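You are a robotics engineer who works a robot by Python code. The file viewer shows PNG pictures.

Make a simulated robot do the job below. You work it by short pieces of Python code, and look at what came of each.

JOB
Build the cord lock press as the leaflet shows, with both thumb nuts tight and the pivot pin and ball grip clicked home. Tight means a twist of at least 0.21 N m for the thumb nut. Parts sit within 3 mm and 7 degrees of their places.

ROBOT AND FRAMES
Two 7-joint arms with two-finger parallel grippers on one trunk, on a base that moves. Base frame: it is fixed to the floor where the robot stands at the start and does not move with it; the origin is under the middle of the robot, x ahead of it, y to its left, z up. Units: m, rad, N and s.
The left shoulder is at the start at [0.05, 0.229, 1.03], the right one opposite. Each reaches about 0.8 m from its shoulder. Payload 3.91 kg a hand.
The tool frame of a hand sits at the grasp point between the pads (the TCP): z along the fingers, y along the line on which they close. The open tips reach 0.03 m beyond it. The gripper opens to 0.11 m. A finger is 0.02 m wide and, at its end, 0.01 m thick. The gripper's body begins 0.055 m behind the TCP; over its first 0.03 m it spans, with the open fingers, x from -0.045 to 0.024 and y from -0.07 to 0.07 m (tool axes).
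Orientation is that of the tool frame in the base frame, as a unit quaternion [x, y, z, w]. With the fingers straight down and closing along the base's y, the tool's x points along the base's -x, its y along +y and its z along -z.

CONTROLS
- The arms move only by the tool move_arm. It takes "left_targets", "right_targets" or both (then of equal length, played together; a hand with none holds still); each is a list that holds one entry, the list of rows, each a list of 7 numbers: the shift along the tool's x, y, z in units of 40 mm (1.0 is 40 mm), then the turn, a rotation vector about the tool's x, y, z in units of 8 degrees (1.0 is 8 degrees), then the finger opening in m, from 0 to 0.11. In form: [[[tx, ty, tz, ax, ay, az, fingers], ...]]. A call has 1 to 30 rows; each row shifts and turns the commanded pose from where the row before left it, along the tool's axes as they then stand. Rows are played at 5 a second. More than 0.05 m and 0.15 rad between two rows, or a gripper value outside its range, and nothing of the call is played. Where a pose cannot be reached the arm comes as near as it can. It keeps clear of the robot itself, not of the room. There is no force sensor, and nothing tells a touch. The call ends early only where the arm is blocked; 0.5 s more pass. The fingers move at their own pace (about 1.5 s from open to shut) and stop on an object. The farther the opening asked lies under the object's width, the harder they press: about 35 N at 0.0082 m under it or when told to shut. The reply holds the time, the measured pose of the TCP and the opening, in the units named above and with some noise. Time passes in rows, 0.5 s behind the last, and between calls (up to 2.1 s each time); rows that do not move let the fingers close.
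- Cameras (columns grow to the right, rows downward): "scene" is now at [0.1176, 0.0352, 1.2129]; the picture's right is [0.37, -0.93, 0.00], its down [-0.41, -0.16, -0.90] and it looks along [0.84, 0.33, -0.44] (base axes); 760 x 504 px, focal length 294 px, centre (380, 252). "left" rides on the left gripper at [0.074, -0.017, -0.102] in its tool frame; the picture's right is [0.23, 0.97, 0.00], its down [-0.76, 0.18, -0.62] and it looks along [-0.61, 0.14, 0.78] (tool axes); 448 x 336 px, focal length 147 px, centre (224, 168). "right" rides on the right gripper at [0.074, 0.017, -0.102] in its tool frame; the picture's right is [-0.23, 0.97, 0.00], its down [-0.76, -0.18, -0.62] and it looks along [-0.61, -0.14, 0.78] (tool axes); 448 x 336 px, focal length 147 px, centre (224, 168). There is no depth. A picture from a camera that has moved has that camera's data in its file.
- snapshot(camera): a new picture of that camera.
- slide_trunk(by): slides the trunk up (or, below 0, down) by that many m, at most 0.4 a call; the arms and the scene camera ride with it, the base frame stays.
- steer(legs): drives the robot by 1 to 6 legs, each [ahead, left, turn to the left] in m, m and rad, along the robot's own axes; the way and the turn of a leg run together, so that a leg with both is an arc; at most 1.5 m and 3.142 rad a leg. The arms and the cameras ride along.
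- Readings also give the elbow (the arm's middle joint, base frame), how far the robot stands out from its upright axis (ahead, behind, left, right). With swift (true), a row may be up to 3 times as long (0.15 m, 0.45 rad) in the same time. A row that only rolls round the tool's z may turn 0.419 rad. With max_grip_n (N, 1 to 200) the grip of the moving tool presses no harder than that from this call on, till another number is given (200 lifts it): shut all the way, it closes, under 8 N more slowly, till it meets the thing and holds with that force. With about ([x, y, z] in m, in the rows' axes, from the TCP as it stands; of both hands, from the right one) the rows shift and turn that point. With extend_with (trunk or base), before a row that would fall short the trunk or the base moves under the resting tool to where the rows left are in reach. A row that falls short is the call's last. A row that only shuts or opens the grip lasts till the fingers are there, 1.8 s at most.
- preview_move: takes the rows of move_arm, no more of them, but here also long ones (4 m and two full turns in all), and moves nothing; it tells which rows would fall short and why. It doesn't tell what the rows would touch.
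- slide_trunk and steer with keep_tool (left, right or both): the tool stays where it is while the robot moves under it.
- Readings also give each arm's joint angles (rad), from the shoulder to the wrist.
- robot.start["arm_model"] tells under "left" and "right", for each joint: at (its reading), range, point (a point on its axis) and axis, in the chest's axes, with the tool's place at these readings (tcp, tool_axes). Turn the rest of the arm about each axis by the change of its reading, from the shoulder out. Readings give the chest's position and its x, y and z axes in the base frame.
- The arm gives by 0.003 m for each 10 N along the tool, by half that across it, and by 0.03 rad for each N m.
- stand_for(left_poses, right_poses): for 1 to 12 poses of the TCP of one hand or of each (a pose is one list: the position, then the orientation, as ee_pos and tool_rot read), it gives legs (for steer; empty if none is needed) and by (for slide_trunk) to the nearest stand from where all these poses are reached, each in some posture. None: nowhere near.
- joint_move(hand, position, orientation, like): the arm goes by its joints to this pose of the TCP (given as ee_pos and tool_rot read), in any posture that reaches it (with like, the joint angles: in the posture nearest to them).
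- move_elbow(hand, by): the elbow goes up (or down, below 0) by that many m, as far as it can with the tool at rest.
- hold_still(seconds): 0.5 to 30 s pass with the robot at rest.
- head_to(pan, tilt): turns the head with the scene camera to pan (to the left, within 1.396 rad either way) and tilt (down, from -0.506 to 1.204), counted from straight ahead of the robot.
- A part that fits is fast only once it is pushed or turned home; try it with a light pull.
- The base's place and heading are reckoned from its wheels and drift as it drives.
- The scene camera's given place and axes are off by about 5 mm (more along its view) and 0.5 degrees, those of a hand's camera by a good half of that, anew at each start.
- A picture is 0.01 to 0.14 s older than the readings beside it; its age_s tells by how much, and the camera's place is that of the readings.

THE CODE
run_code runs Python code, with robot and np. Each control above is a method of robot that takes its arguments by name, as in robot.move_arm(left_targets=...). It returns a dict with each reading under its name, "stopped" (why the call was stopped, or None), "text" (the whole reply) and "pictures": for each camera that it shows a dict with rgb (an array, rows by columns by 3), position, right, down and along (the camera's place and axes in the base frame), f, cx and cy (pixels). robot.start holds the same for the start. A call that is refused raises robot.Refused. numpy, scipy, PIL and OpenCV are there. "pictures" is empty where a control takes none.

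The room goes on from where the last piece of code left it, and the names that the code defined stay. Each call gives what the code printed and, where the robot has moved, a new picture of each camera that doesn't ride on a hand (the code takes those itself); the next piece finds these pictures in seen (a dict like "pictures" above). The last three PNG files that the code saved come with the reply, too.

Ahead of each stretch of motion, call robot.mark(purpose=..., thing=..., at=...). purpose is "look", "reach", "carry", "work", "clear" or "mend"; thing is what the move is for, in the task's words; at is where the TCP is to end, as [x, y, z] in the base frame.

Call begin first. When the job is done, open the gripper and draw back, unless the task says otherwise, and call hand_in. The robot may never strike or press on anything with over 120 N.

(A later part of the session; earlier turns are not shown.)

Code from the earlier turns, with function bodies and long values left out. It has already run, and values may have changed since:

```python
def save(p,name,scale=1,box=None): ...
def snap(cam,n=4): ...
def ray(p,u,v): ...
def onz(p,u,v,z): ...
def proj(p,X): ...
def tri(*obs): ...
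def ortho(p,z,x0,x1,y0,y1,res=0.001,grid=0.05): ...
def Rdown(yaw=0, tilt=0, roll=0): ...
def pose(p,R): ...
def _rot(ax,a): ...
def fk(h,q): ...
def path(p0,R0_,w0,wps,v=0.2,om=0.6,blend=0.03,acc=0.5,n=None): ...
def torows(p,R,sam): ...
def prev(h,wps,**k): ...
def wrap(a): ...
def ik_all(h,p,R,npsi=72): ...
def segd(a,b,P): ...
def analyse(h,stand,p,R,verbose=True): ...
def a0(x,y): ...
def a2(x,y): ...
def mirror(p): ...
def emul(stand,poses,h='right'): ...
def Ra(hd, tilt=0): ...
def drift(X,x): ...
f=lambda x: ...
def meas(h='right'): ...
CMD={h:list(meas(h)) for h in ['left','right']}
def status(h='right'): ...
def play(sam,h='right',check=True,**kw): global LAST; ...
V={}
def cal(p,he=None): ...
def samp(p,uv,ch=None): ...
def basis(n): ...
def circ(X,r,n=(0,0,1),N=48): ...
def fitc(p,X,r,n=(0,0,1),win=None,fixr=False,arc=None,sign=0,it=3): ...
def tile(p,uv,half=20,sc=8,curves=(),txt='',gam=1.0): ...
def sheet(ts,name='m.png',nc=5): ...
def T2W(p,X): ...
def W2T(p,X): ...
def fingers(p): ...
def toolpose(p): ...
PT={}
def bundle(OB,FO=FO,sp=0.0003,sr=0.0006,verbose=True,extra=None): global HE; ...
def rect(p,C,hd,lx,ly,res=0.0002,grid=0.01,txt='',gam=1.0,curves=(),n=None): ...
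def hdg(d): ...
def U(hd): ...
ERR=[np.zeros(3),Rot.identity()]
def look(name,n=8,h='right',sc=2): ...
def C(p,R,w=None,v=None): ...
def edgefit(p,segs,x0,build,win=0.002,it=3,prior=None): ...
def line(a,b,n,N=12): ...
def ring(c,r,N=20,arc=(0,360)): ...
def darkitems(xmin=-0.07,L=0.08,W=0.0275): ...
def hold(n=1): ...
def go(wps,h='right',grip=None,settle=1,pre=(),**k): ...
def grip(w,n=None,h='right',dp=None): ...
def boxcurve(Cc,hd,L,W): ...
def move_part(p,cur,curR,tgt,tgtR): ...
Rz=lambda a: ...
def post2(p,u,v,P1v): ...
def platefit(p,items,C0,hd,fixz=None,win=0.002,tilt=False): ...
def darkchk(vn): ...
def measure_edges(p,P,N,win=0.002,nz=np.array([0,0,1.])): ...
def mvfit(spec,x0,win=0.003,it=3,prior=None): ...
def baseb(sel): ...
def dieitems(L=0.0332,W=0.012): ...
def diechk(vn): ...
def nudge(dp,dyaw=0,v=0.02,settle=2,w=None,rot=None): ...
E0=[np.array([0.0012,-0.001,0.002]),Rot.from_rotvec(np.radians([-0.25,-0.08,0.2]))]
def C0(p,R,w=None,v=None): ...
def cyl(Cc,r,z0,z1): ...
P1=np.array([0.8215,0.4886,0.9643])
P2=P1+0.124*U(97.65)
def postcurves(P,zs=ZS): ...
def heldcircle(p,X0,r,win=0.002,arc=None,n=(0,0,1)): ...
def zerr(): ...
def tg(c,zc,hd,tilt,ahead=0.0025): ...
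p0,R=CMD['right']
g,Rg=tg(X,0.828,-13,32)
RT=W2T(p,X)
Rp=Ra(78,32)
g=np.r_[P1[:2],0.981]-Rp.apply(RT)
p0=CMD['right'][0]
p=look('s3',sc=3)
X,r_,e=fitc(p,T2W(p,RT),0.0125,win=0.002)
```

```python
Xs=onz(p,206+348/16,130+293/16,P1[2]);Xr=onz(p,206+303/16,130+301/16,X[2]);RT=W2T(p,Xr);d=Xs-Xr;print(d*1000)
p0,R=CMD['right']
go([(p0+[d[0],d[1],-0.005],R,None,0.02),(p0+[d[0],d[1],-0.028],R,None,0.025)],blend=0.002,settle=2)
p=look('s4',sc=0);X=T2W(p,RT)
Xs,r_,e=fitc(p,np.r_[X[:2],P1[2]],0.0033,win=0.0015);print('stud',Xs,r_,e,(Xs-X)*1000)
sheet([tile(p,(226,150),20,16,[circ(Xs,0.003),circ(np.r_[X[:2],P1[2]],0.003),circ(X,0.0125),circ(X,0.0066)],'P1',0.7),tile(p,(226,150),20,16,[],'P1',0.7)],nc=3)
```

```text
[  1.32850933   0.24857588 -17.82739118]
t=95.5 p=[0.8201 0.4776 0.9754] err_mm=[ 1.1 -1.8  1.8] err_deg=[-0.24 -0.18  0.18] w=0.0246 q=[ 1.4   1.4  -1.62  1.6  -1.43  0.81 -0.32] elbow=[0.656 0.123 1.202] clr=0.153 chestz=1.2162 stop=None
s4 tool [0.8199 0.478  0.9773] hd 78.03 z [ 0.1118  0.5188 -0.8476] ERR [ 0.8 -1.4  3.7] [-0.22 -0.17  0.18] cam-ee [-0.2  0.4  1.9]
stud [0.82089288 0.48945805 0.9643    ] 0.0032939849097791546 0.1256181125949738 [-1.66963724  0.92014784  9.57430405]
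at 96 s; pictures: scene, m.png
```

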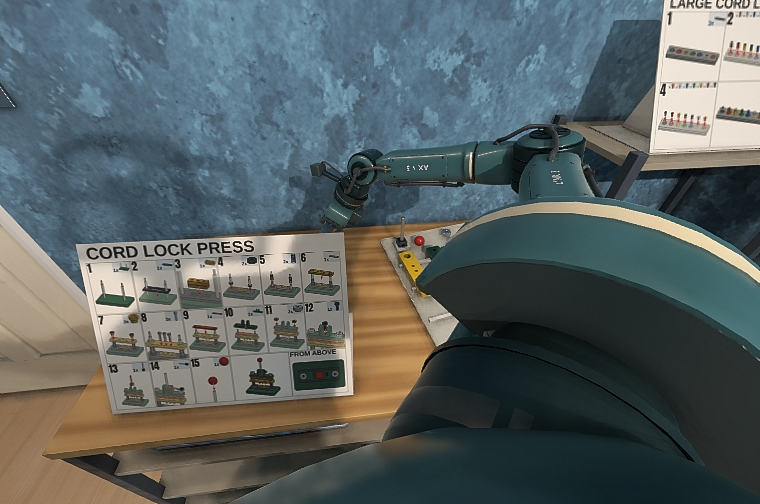

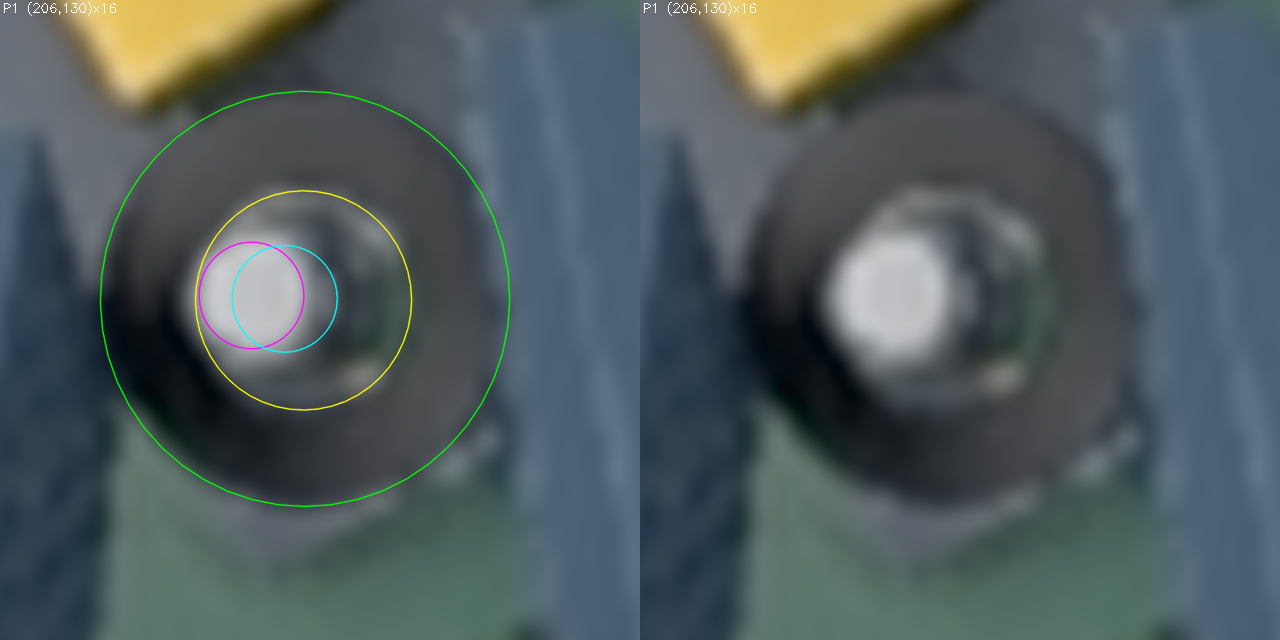

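```python
p0,R=CMD['right']
go([(p0+[-0.0012,0.0007,-0.003],R,None,0.01),(p0+[-0.0012,0.0007,-0.014],R,None,0.015)],blend=0.001,settle=0)
p=look('s5',sc=0);X=T2W(p,RT)
Xs,r_,e=fitc(p,np.r_[X[:2],P1[2]],0.0033,win=0.0015);print('stud',Xs,r_,e,(Xs-X)*1000)
Xo,ro,e=fitc(p,X,0.0125,win=0.0015);print(W2T(p,Xo),RT,ro)
sheet([tile(p,(226,150),20,16,[circ(Xs,0.003),circ(np.r_[X[:2],P1[2]],0.003),circ(X,0.0125),circ(X,0.0066)],'P1',0.7),tile(p,(226,150),20,16,[],'P1',0.7)],nc=3)
```

```text
t=97.1 p=[0.8179 0.4794 0.9614] err_mm=[ 0.1 -0.7  1.8] err_deg=[-0.25 -0.29 -0.02] w=0.0246 q=[ 1.37  1.39 -1.63  1.59 -1.44  0.77 -0.32] elbow=[0.655 0.129 1.201] clr=0.145 chestz=1.2162 stop=None
s5 tool [0.8188 0.4795 0.9635] hd 77.97 z [ 0.1129  0.5182 -0.8478] ERR [ 1.  -0.7  3.9] [-0.24 -0.2   0.1 ] cam-ee [0.9 0.1 2.1]
stud [0.8211899  0.48975163 0.9643    ] 0.0033504554503913427 0.13934516817492898 [-0.34560181 -0.23903235 23.38377487]
[-0.0028301   0.00050383  0.02490361] [-0.0028059   0.00042081  0.02491855] 0.012502752262571781
at 97 s; pictures: scene, m.png
```

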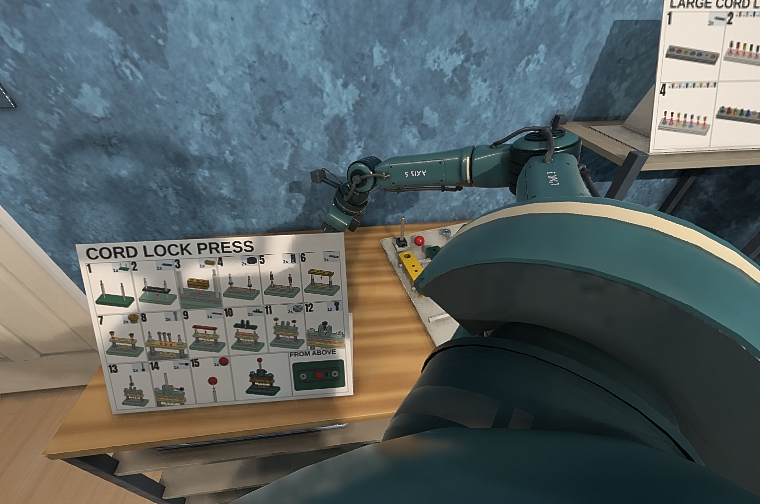

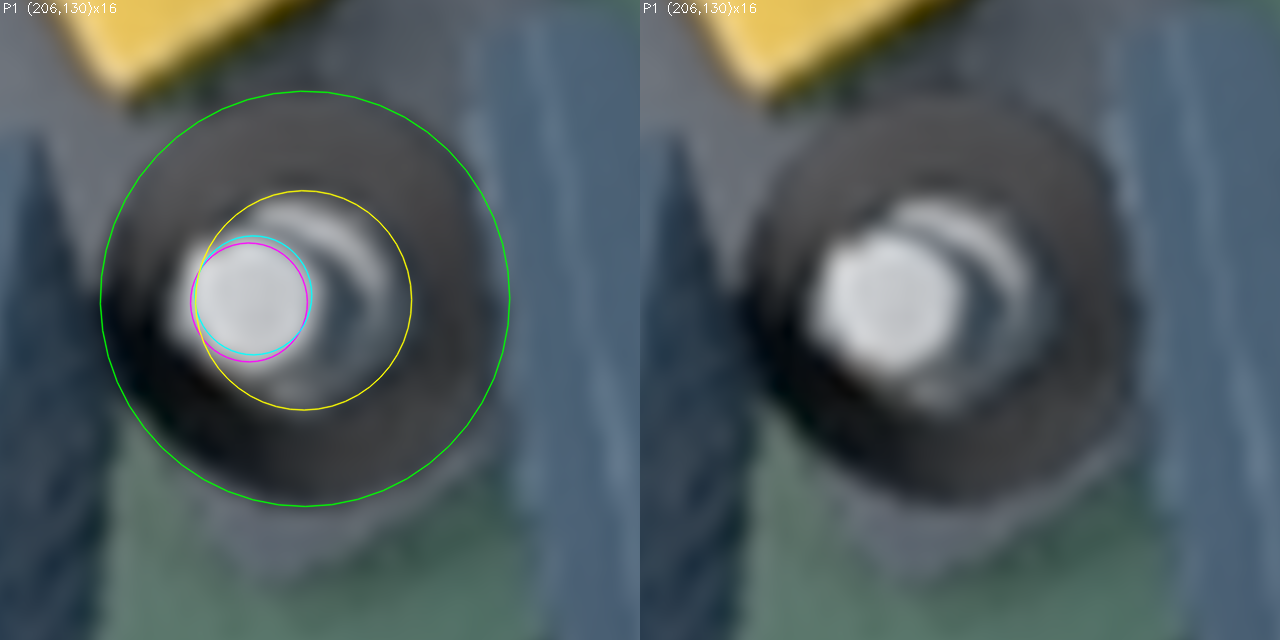

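```python
nudge([0,0,-0.077],v=0.07,settle=0)
robot.mark(purpose='clear',thing='second spacer ring')
grip(0.036)
p=look('s6',sc=3)
# springs from earlier pictures
ts=[]
SP={'sprN':np.array([0.8655,0.107,0.867]),'sprF':np.array([0.9225,0.1255,0.867])}
for k in SP:
    for vn in ['t1','e1','r1','e2']:
        q=cal(V[vn]);ts.append(tile(q,proj(q,SP[k]-[0,0,0.02]),22,8,cyl(SP[k],0.0095,0.8265,SP[k][2]),vn+k))
sheet(ts,nc=4)
```

```text
t=98.7 p=[0.8176 0.4779 0.886 ] err_mm=[-0.2 -2.2  3.4] err_deg=[ 0.07 -0.64 -0.12] w=0.0246 q=[ 1.21  1.31 -1.67  1.48 -1.4   0.57 -0.4 ] elbow=[0.662 0.145 1.18 ] clr=0.140 chestz=1.2163 stop=None
t=100.1 p=[0.8161 0.4787 0.8836] err_mm=[-1.7 -1.4  1. ] err_deg=[-0.04  0.02 -0.01] w=0.0356 q=[ 1.21  1.31 -1.67  1.48 -1.4   0.57 -0.4 ] elbow=[0.661 0.147 1.181] clr=0.140 chestz=1.2162 stop=None
s6 tool [0.8163 0.4778 0.8836] hd 77.57 z [ 0.1098  0.5231 -0.8452] ERR [-1.5 -2.3  1. ] [ 0.11  0.11 -0.06] cam-ee [ 0.2 -0.9  0. ]
at 100 s; pictures: scene, v.png, m.png
```

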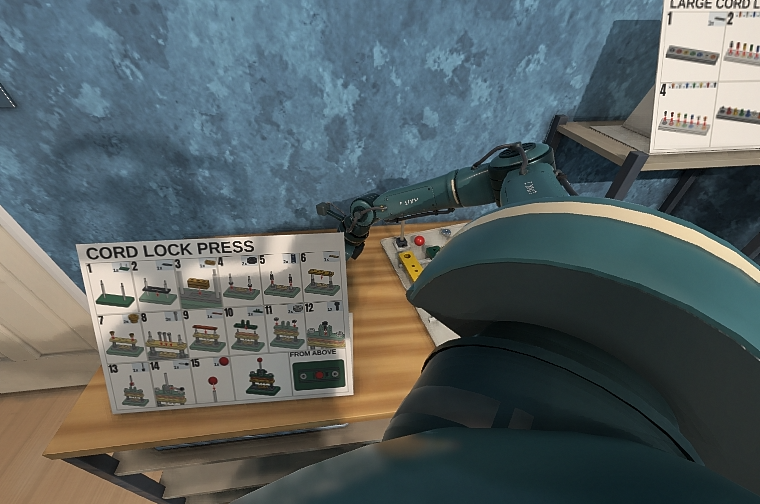

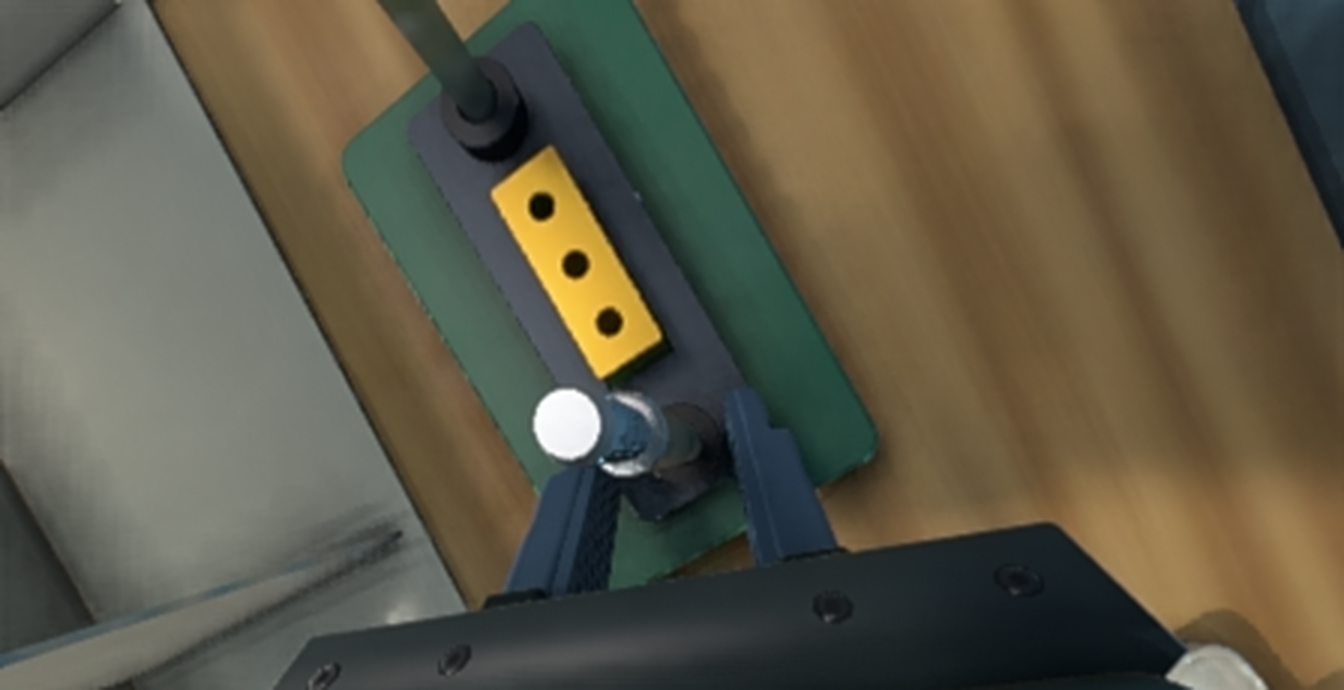

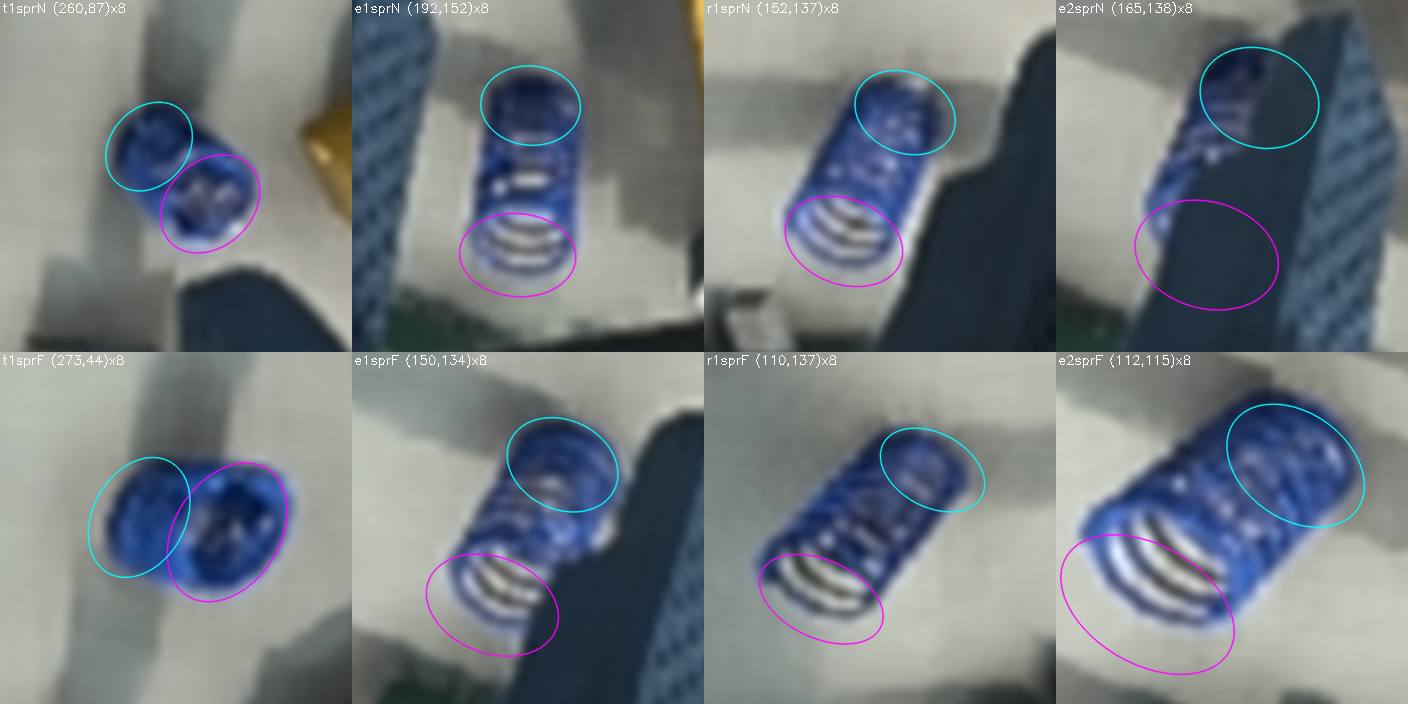

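```python
SP={'sprN':np.array([0.8655,0.1065,0.8645]),'sprF':np.array([0.9225,0.1235,0.8645])}
g,Rg=tg(SP['sprN'],0.849,15,32,0.004)
robot.mark(purpose='reach',thing='first spring',at=list(g))
p0,R=CMD['right']
go([(p0-R.apply([0,0,0.085])+[0,0,0.02],R,None,0.12),([0.82,0.25,0.985],Ra(48,32)),C0(g+[0,0,0.075],Ra(18,32),0.034),C0(g+[0,0,0.03],Rg,0.034,0.08)],blend=0.04,settle=2,om=0.7)
p=look('u1',sc=3)
sheet([tile(p,(230,150),22,14,cyl(SP['sprN'],0.009,0.8265,0.8645),'',0.8),tile(p,(230,150),22,14,[],'',0.8)])
```

```text
t=104.0 p=[0.8569 0.1056 0.9084] err_mm=[3.9 1.1 1.2] err_deg=[ 0.03  0.13 -0.01] w=0.0335 q=[ 1.26  2.01 -1.92  1.62 -1.7   0.41  0.42] elbow=[ 0.53  -0.013  1.245] clr=0.362 chestz=1.2151 stop=None
u1 tool [0.8575 0.1043 0.9097] hd 14.61 z [ 0.51    0.1414 -0.8485] ERR [ 4.5 -0.1  2.5] [0.12 0.07 0.06] cam-ee [ 0.6 -1.3  1.3]
at 104 s; pictures: scene, v.png, m.png
```

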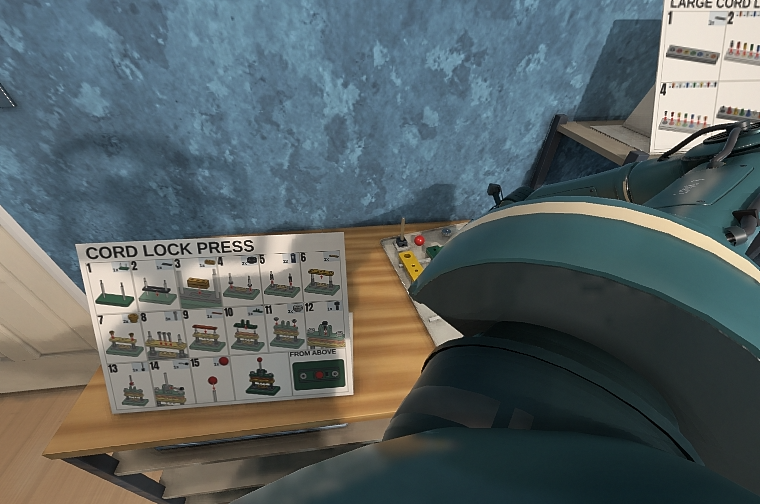

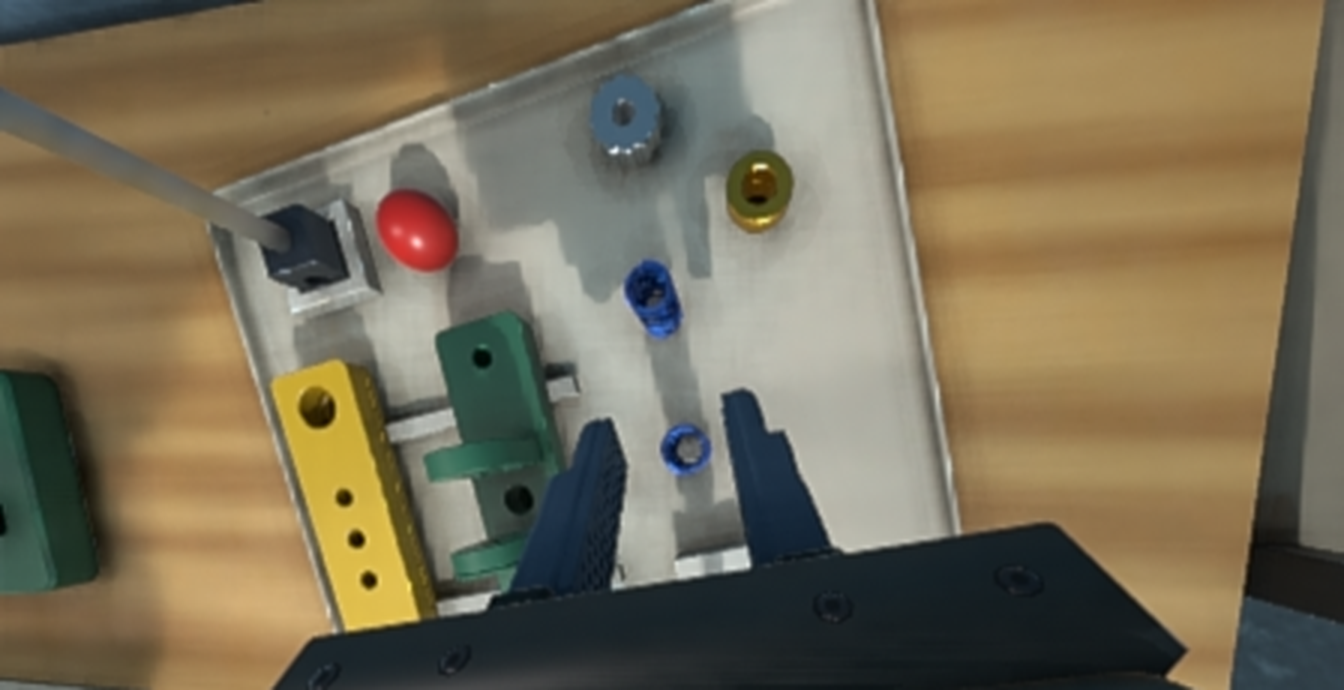

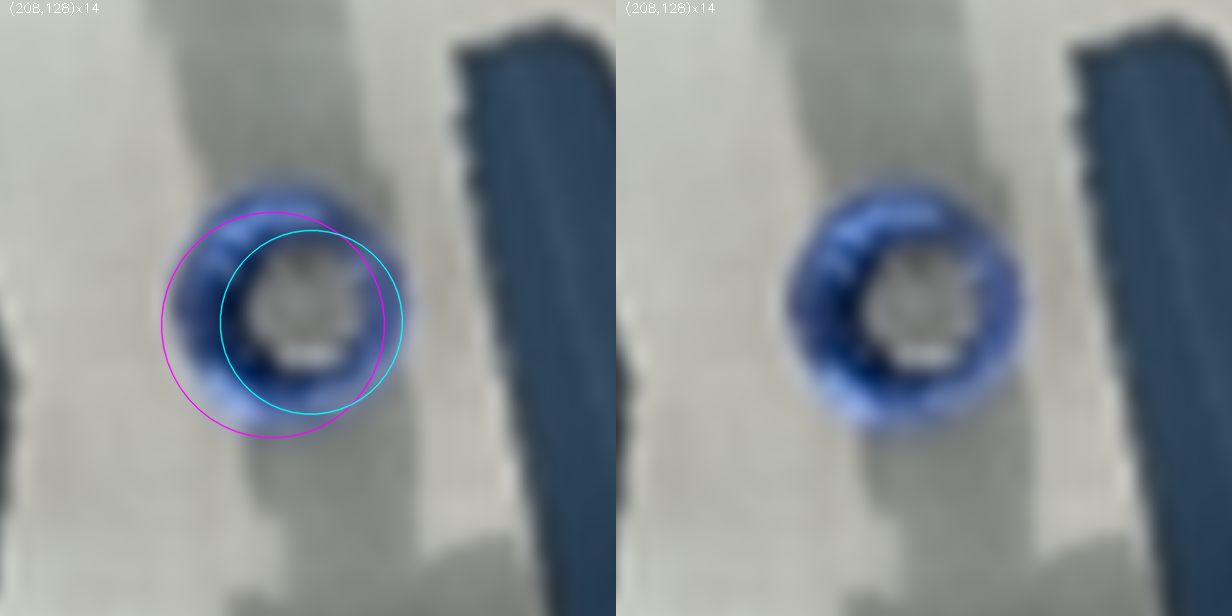

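```python
X=onz(p,208+287/14,128+305/14,0.8645);print(X)
ERR[0]=np.array([0.004,0.0003,0.0022])
g,Rg=tg(X,0.849,15,32,0.004)
go([C(g,Rg,None,0.04)],settle=1)
p=look('u2',sc=0);X,r_,e=fitc(p,X,0.0093,win=0.002);rel=(Rz(-15).apply(X-T2W(p,[-0.0095,0,0.0297]))*1000).round(1);print(X,r_,e,'rel corner',rel)
t0=tile(p,(226,152),22,14,[circ(X,r_)],'',0.8)
if abs(rel[1])<2.5 and 1<rel[0]<8:
    RT=W2T(p,X);RT[1]=0.0004
    grip(0.0125)
    Rp=Ra(85,32);g=np.r_[P2[:2],P2[2]+0.038+0.008]-Rp.apply(RT)
    robot.mark(purpose='carry',thing='first spring onto the far post',at=list(g-[0,0,0.11]))
    p0=CMD['right'][0]
    go([(p0+[0,0,0.09],None,None,0.15),([0.83,0.3,1.05],Ra(55,32)),C0([0.81,0.54,1.065],Ra(82,32)),C0(g+[0,0,0.02],Rp),C0(g,Rp,None,0.04)],blend=0.04,settle=2,om=0.7)
    p=look('u3',sc=3);X=T2W(p,RT)
    sheet([t0,tile(p,(226,152),22,14,[circ(P2,0.003),circ(np.r_[X[:2],P2[2]],0.003),circ(X,0.0093),circ(X-[0,0,0.038],0.0065)],'',0.8),tile(p,(226,152),22,14,[],'',0.8)])
else: sheet([t0])
```

```text
[0.86723369 0.10542933 0.8645    ]
t=105.2 p=[0.8547 0.1005 0.8799] err_mm=[ 2.8 -1.6  2.9] err_deg=[-0.14 -0.3  -0.08] w=0.0335 q=[ 1.26  1.96 -2.01  1.58 -1.78  0.31  0.5 ] elbow=[ 0.544 -0.007  1.239] clr=0.367 chestz=1.2151 stop=None
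u2 tool [0.855  0.1019 0.8816] hd 15.07 z [ 0.5162  0.1339 -0.8459] ERR [ 3.  -0.2  4.5] [-0.05 -0.21 -0.02] cam-ee [0.3 1.4 1.7]
[0.86657892 0.1064865  0.8645    ] 0.00905658119598936 0.2603515616701619 rel corner [ 4.6  1.5 13.1]
t=106.3 p=[0.8561 0.1021 0.8805] err_mm=[ 4.2 -0.   3.5] err_deg=[ 0.03 -0.14  0.08] w=0.0178 q=[ 1.26  1.96 -2.01  1.58 -1.76  0.31  0.49] elbow=[ 0.544 -0.007  1.239] clr=0.366 chestz=1.2151 stop=None
t=110.8 p=[0.8013 0.5987 1.0258] err_mm=[-1.  -1.5  0.4] err_deg=[-0.11 -0.2   0.02] w=0.0178 q=[ 1.37  1.08 -1.37  1.41 -1.52  1.03 -0.27] elbow=[0.679 0.22  1.185] clr=0.139 chestz=1.2156 stop=None
u3 tool [0.8022 0.601  1.0271] hd 84.76 z [ 0.0497  0.5334 -0.8444] ERR [-0.1  0.7  1.7] [ 0.14 -0.16 -0.07] cam-ee [0.9 2.3 1.3]
at 111 s; pictures: scene, v.png, m.png
```

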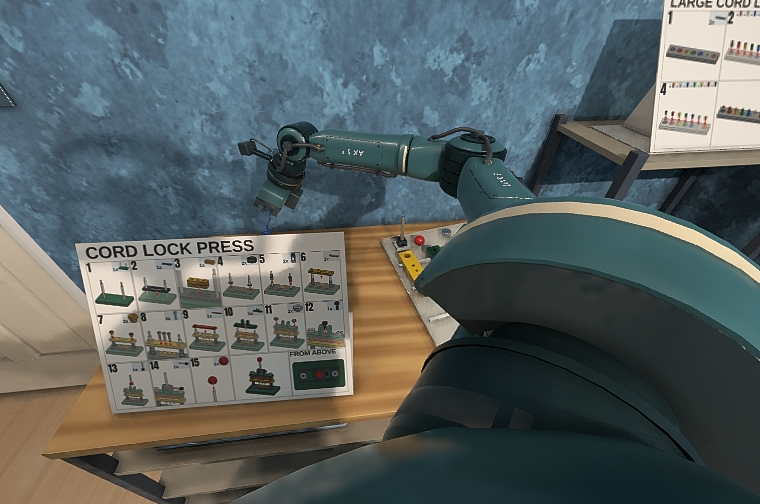

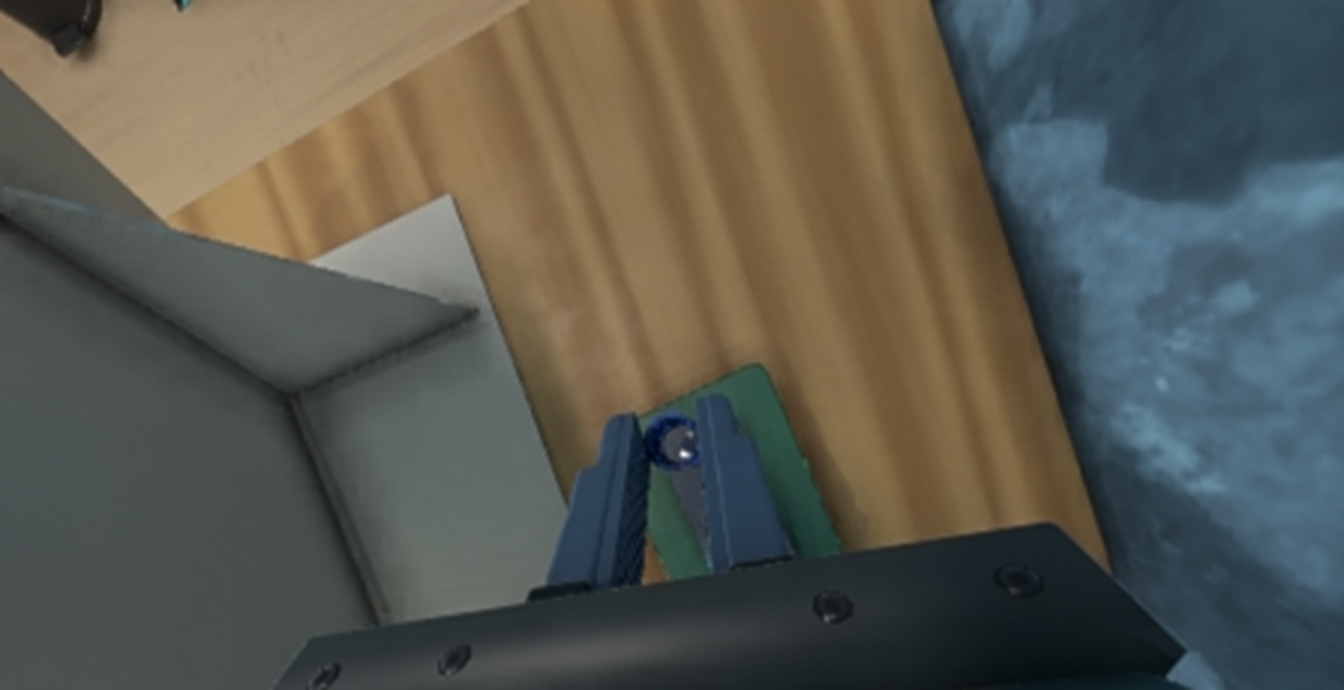

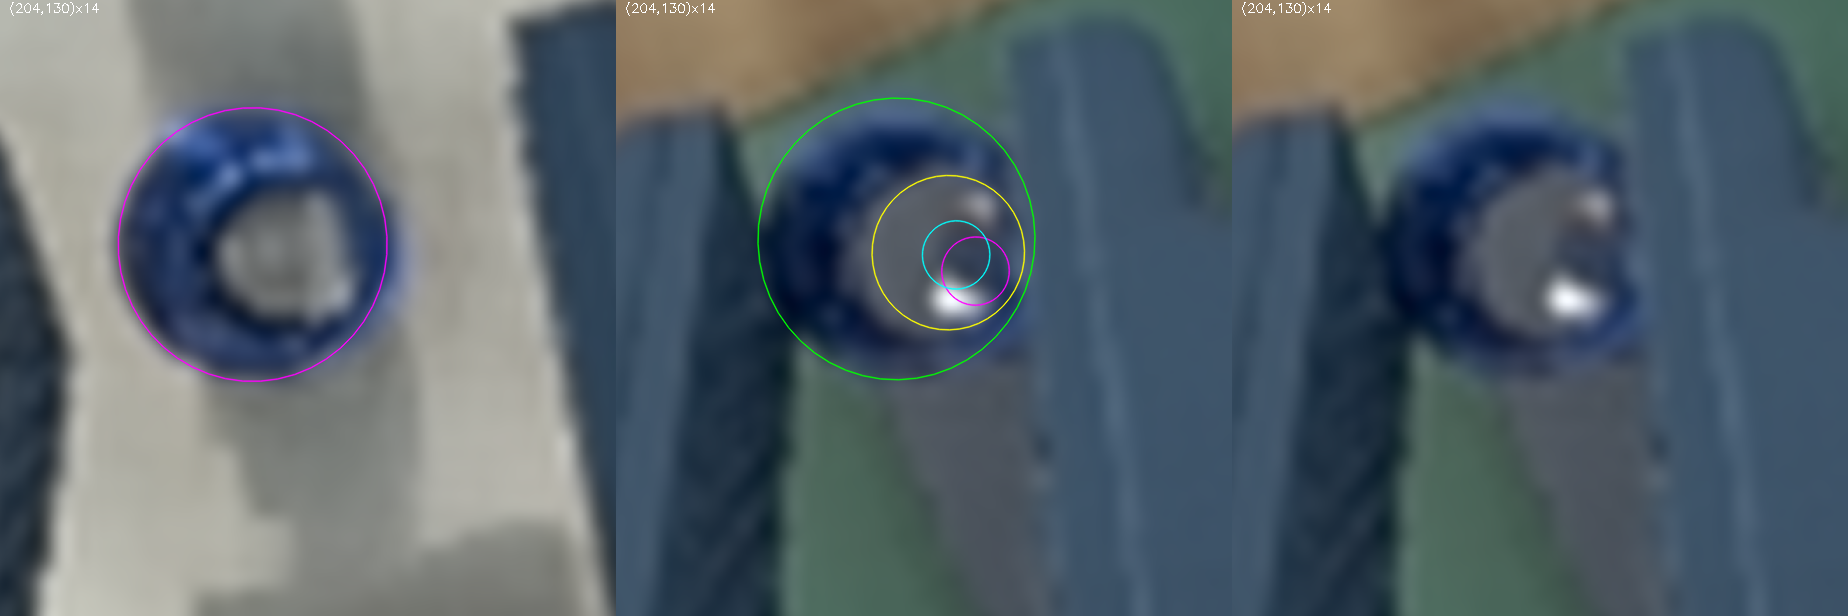

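```python
p0,R=CMD['right'];d=U(-5)*0.0016
go([(p0+d+[0,0,-0.005],R,None,0.02),(p0+d+[0,0,-0.026],R,None,0.025)],blend=0.002,settle=2)
p=look('u4',sc=0);X=T2W(p,RT);print(X)
sheet([tile(p,(226,148),16,22,[circ(P2,0.003),circ(np.r_[X[:2],P2[2]],0.003),circ(X,0.0093),circ(X-[0,0,0.038],0.0065)],'',0.7),tile(p,(226,148),16,22,[],'',0.7)])
```

```text
t=112.5 p=[0.8044 0.5996 1.0001] err_mm=[ 0.5 -0.5  0.7] err_deg=[ 0.05 -0.21  0.02] w=0.0178 q=[ 1.32  1.07 -1.38  1.38 -1.52  0.98 -0.3 ] elbow=[0.677 0.223 1.175] clr=0.125 chestz=1.2156 stop=None
u4 tool [0.8058 0.5994 1.001 ] hd 84.88 z [ 0.0491  0.5321 -0.8452] ERR [ 1.9 -0.7  1.6] [ 0.04 -0.17  0.04] cam-ee [ 1.4 -0.2  0.9]
[0.80736713 0.61178868 0.98396377]
at 113 s; pictures: scene, m.png
```

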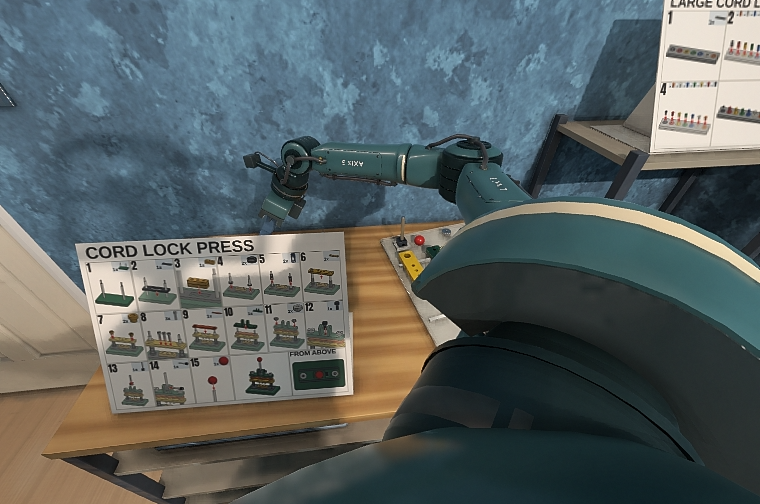

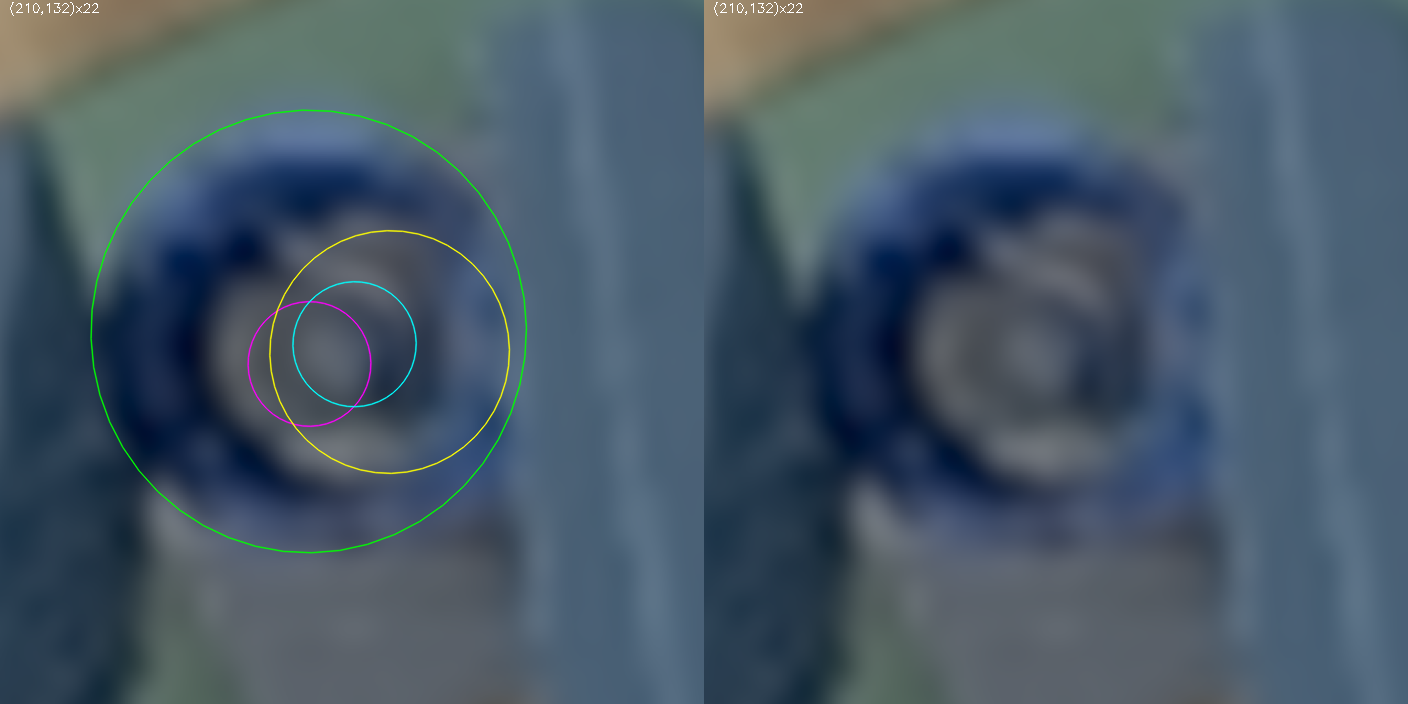

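```python
p0,R=CMD['right'];d=U(-5)*-0.001
go([(p0+[0,0,-0.010],R,None,0.015),(p0+d+[0,0,-0.024],R,None,0.02)],blend=0.002,settle=0)
p=look('u5',sc=0);X=T2W(p,RT);print(X)
sheet([tile(p,(226,148),16,22,[circ(P2,0.003),circ(np.r_[X[:2],P2[2]],0.003),circ(X,0.0093),circ(X-[0,0,0.038],0.0065)],'',0.7),tile(p,(226,148),16,22,[],'',0.7)])
```

```text
t=114.3 p=[0.8029 0.5992 0.9765] err_mm=[-0.  -1.   1.1] err_deg=[-0.2   0.01  0.17] w=0.0178 q=[ 1.28  1.05 -1.39  1.37 -1.53  0.93 -0.31] elbow=[0.677 0.224 1.168] clr=0.114 chestz=1.2155 stop=None
u5 tool [0.8017 0.5992 0.9772] hd 84.90 z [ 0.0439  0.5285 -0.8478] ERR [-1.2 -1.   1.8] [-0.21  0.07  0.2 ] cam-ee [-1.2  0.   0.7]
[0.80313744 0.61149861 0.9601066 ]
at 114 s; pictures: scene, m.png
```

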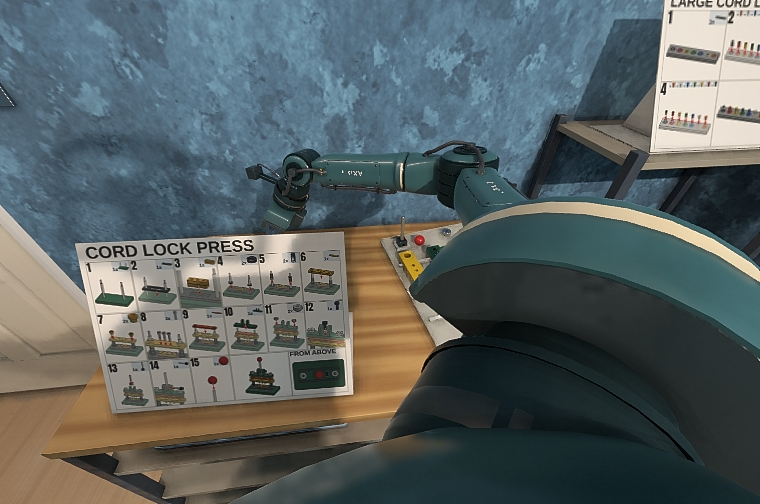

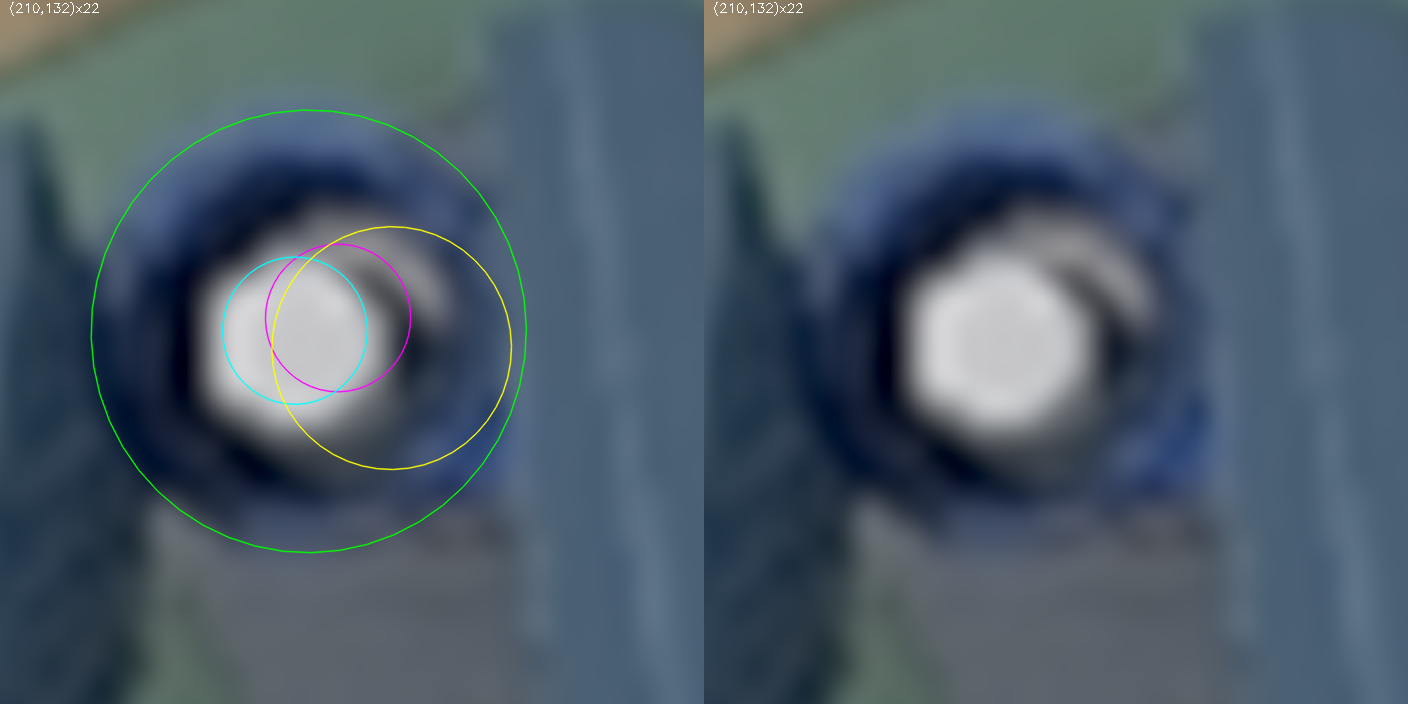

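```python
nudge([0.0005,0,-0.058],v=0.06,settle=0)
if zerr()<4.5:
    robot.mark(purpose='clear',thing='first spring')
    grip(0.032)
    p=look('u6',sc=0);t0=tile(p,(226,148),40,8,[],'',0.7)
    q=cal(V['u1']);X=onz(q,649/3,286/3,0.8645);print(X);t1=tile(q,proj(q,X),20,16,cyl(X,0.009,0.8265,0.8645))
    SP['sprF']=X
    g,Rg=tg(X,0.849,15,32,0.004)
    robot.mark(purpose='reach',thing='second spring',at=list(g))
    p0,R=CMD['right'];E1=np.array([0.0035,-0.0003,0.0025])
    go([(p0+[0,-0.012,0.125],R,None,0.14),([0.83,0.33,1.04],Ra(58,32)),(g-E1+[-0.01,0.01,0.10],Ra(20,32),0.034),(g-E1+[0,0,0.03],E0[1].inv()*Rg,0.034,0.08)],blend=0.035,settle=2,om=0.7)
    p=look('v1',sc=0)
    X,r_,e=fitc(p,X,0.0092,win=0.003);print(X,r_,e)
    sheet([t0,t1,tile(p,(230,150),22,14,cyl(X,0.009,0.8265,0.8645),'',0.8)])
```

```text
t=115.9 p=[0.8037 0.5987 0.9184] err_mm=[ 0.3 -1.5  1. ] err_deg=[-0.19  0.17  0.21] w=0.0178 q=[ 1.17  1.01 -1.4   1.29 -1.52  0.82 -0.38] elbow=[0.673 0.234 1.149] clr=0.093 chestz=1.2156 stop=None
t=116.6 p=[0.8039 0.5983 0.9188] err_mm=[ 0.5 -1.9  1.4] err_deg=[-0.19  0.17  0.21] w=0.0315 q=[ 1.17  1.01 -1.4   1.3  -1.52  0.82 -0.38] elbow=[0.673 0.234 1.149] clr=0.094 chestz=1.2156 stop=None
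u6 tool [0.8042 0.5988 0.9179] hd 84.95 z [ 0.0447  0.53   -0.8468] ERR [ 0.8 -1.4  0.5] [-0.11  0.01  0.22] cam-ee [ 0.3  0.5 -0.9]
[0.924881   0.12270028 0.8645    ]
t=121.6 p=[0.9121 0.1198 0.9077] err_mm=[ 2.  -0.2  1. ] err_deg=[-0.3  -0.06  0.37] w=0.0339 q=[ 1.18  1.84 -1.83  1.4  -1.48  0.42  0.24] elbow=[0.573 0.015 1.236] clr=0.365 chestz=1.2160 stop=None
v1 tool [0.9117 0.1202 0.9092] hd 15.13 z [ 0.5103  0.1399 -0.8485] ERR [1.6 0.2 2.5] [-0.17 -0.    0.39] cam-ee [-0.4  0.4  1.5]
[0.92411446 0.1226884  0.8645    ] 0.00913937898604387 0.376535293142318
at 122 s; pictures: scene, m.png
```

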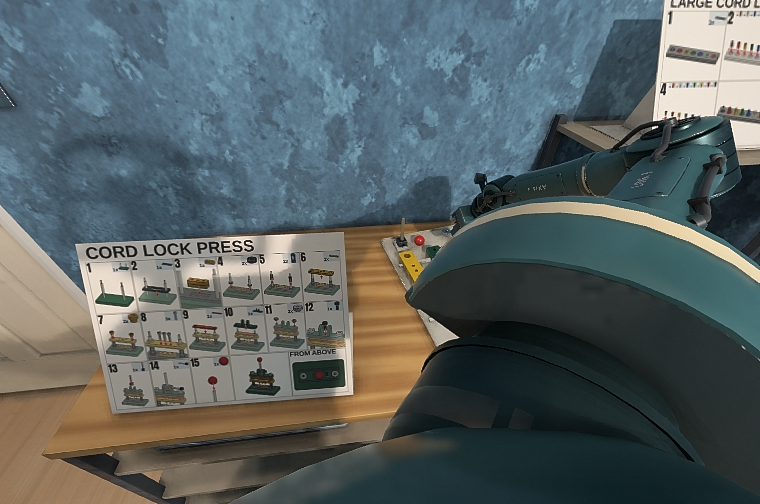

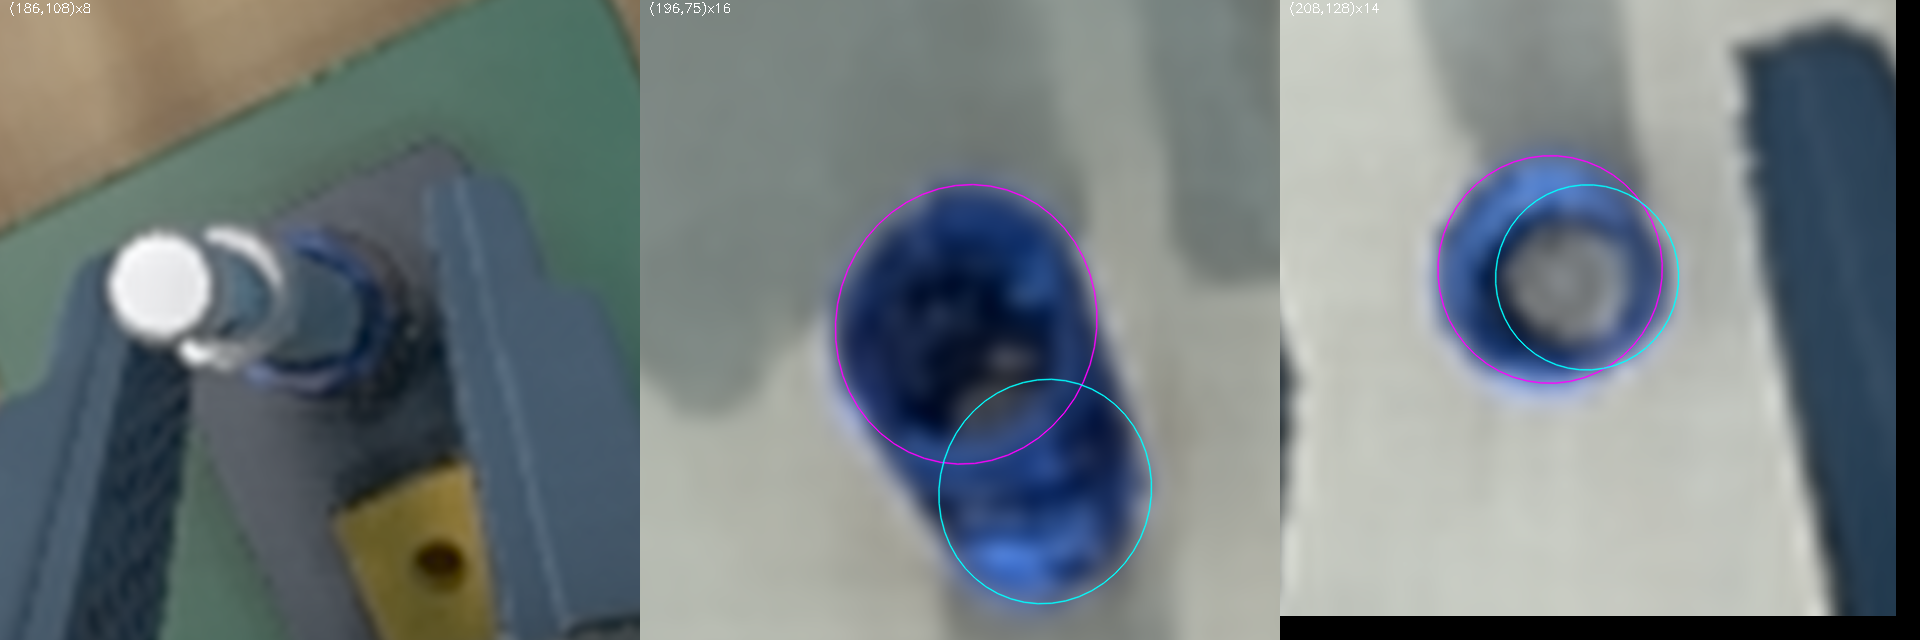

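```python
ERR[0]=np.array([0.002,0.0001,0.003])
g,Rg=tg(X,0.848,15,32,0.004)
go([C(g,Rg,None,0.04)],settle=1)
p=look('v2',sc=0);X,r_,e=fitc(p,X,0.0093,win=0.002);rel=(Rz(-15).apply(X-T2W(p,[-0.0095,0,0.0297]))*1000).round(1);print(X,r_,e,'rel corner',rel)
t0=tile(p,(226,148),16,20,cyl(X,0.0093,0.8265,0.8645),'',0.8)
if abs(rel[1])<2.5 and 1<rel[0]<8:
    RT=W2T(p,X);RT[1]=0.0004
    grip(0.012)
    Rp=Ra(72,32);g=np.r_[P1[:2],P1[2]+0.038+0.008]-Rp.apply(RT)
    robot.mark(purpose='carry',thing='second spring onto the near post',at=list(g-[0,0,0.11]))
    p0=CMD['right'][0];E2=np.array([0.0004,-0.0012,0.0015])
    go([(p0+[0,0,0.11],None,None,0.15),([0.85,0.3,1.06],Ra(48,32)),(g-E2+[0,-0.03,0.04],Ra(70,32)),(g-E2+[0,0,0.02],E0[1].inv()*Rp),(g-E2,E0[1].inv()*Rp,None,0.04)],blend=0.04,settle=2,om=0.7)
    p=look('v3',sc=3);X=T2W(p,RT)
    sheet([t0,tile(p,(226,148),16,20,[circ(P1,0.003),circ(np.r_[X[:2],P1[2]],0.003),circ(X,0.0093),circ(X-[0,0,0.038],0.0065)],'',0.7),tile(p,(226,148),16,20,[],'',0.7)])
else: sheet([t0])
```

```text
t=123.2 p=[0.9131 0.1199 0.8768] err_mm=[2.3 0.3 1.6] err_deg=[-0.09  0.18  0.  ] w=0.0339 q=[ 1.16  1.77 -1.91  1.34 -1.42  0.32  0.24] elbow=[0.588 0.031 1.227] clr=0.362 chestz=1.2160 stop=None
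v2 tool [0.9126 0.1201 0.8781] hd 14.58 z [ 0.5112  0.1342 -0.8489] ERR [1.7 0.6 2.9] [-0.14  0.1   0.  ] cam-ee [-0.5  0.2  1.3]
[0.9240543  0.12294367 0.8645    ] 0.009050972504090342 0.29944428316636307 rel corner [ 4.2 -0.2 16.6]
t=124.4 p=[0.9131 0.1199 0.8769] err_mm=[2.3 0.3 1.7] err_deg=[-0.09  0.18  0.  ] w=0.0178 q=[ 1.16  1.78 -1.91  1.34 -1.42  0.32  0.24] elbow=[0.586 0.034 1.228] clr=0.361 chestz=1.2160 stop=None
t=128.5 p=[0.8167 0.4793 1.0235] err_mm=[-0.4  0.6  1.1] err_deg=[-0.22 -0.01 -0.07] w=0.0178 q=[ 1.16  1.42 -1.22  1.67 -1.58  0.97 -0.11] elbow=[0.649 0.116 1.199] clr=0.165 chestz=1.2191 stop=None
v3 tool [0.8166 0.4796 1.024 ] hd 71.69 z [ 0.1633  0.5051 -0.8474] ERR [-0.4  0.9  1.6] [-0.13  0.07  0.  ] cam-ee [-0.1  0.3  0.5]
at 129 s; pictures: scene, v.png, m.png
```

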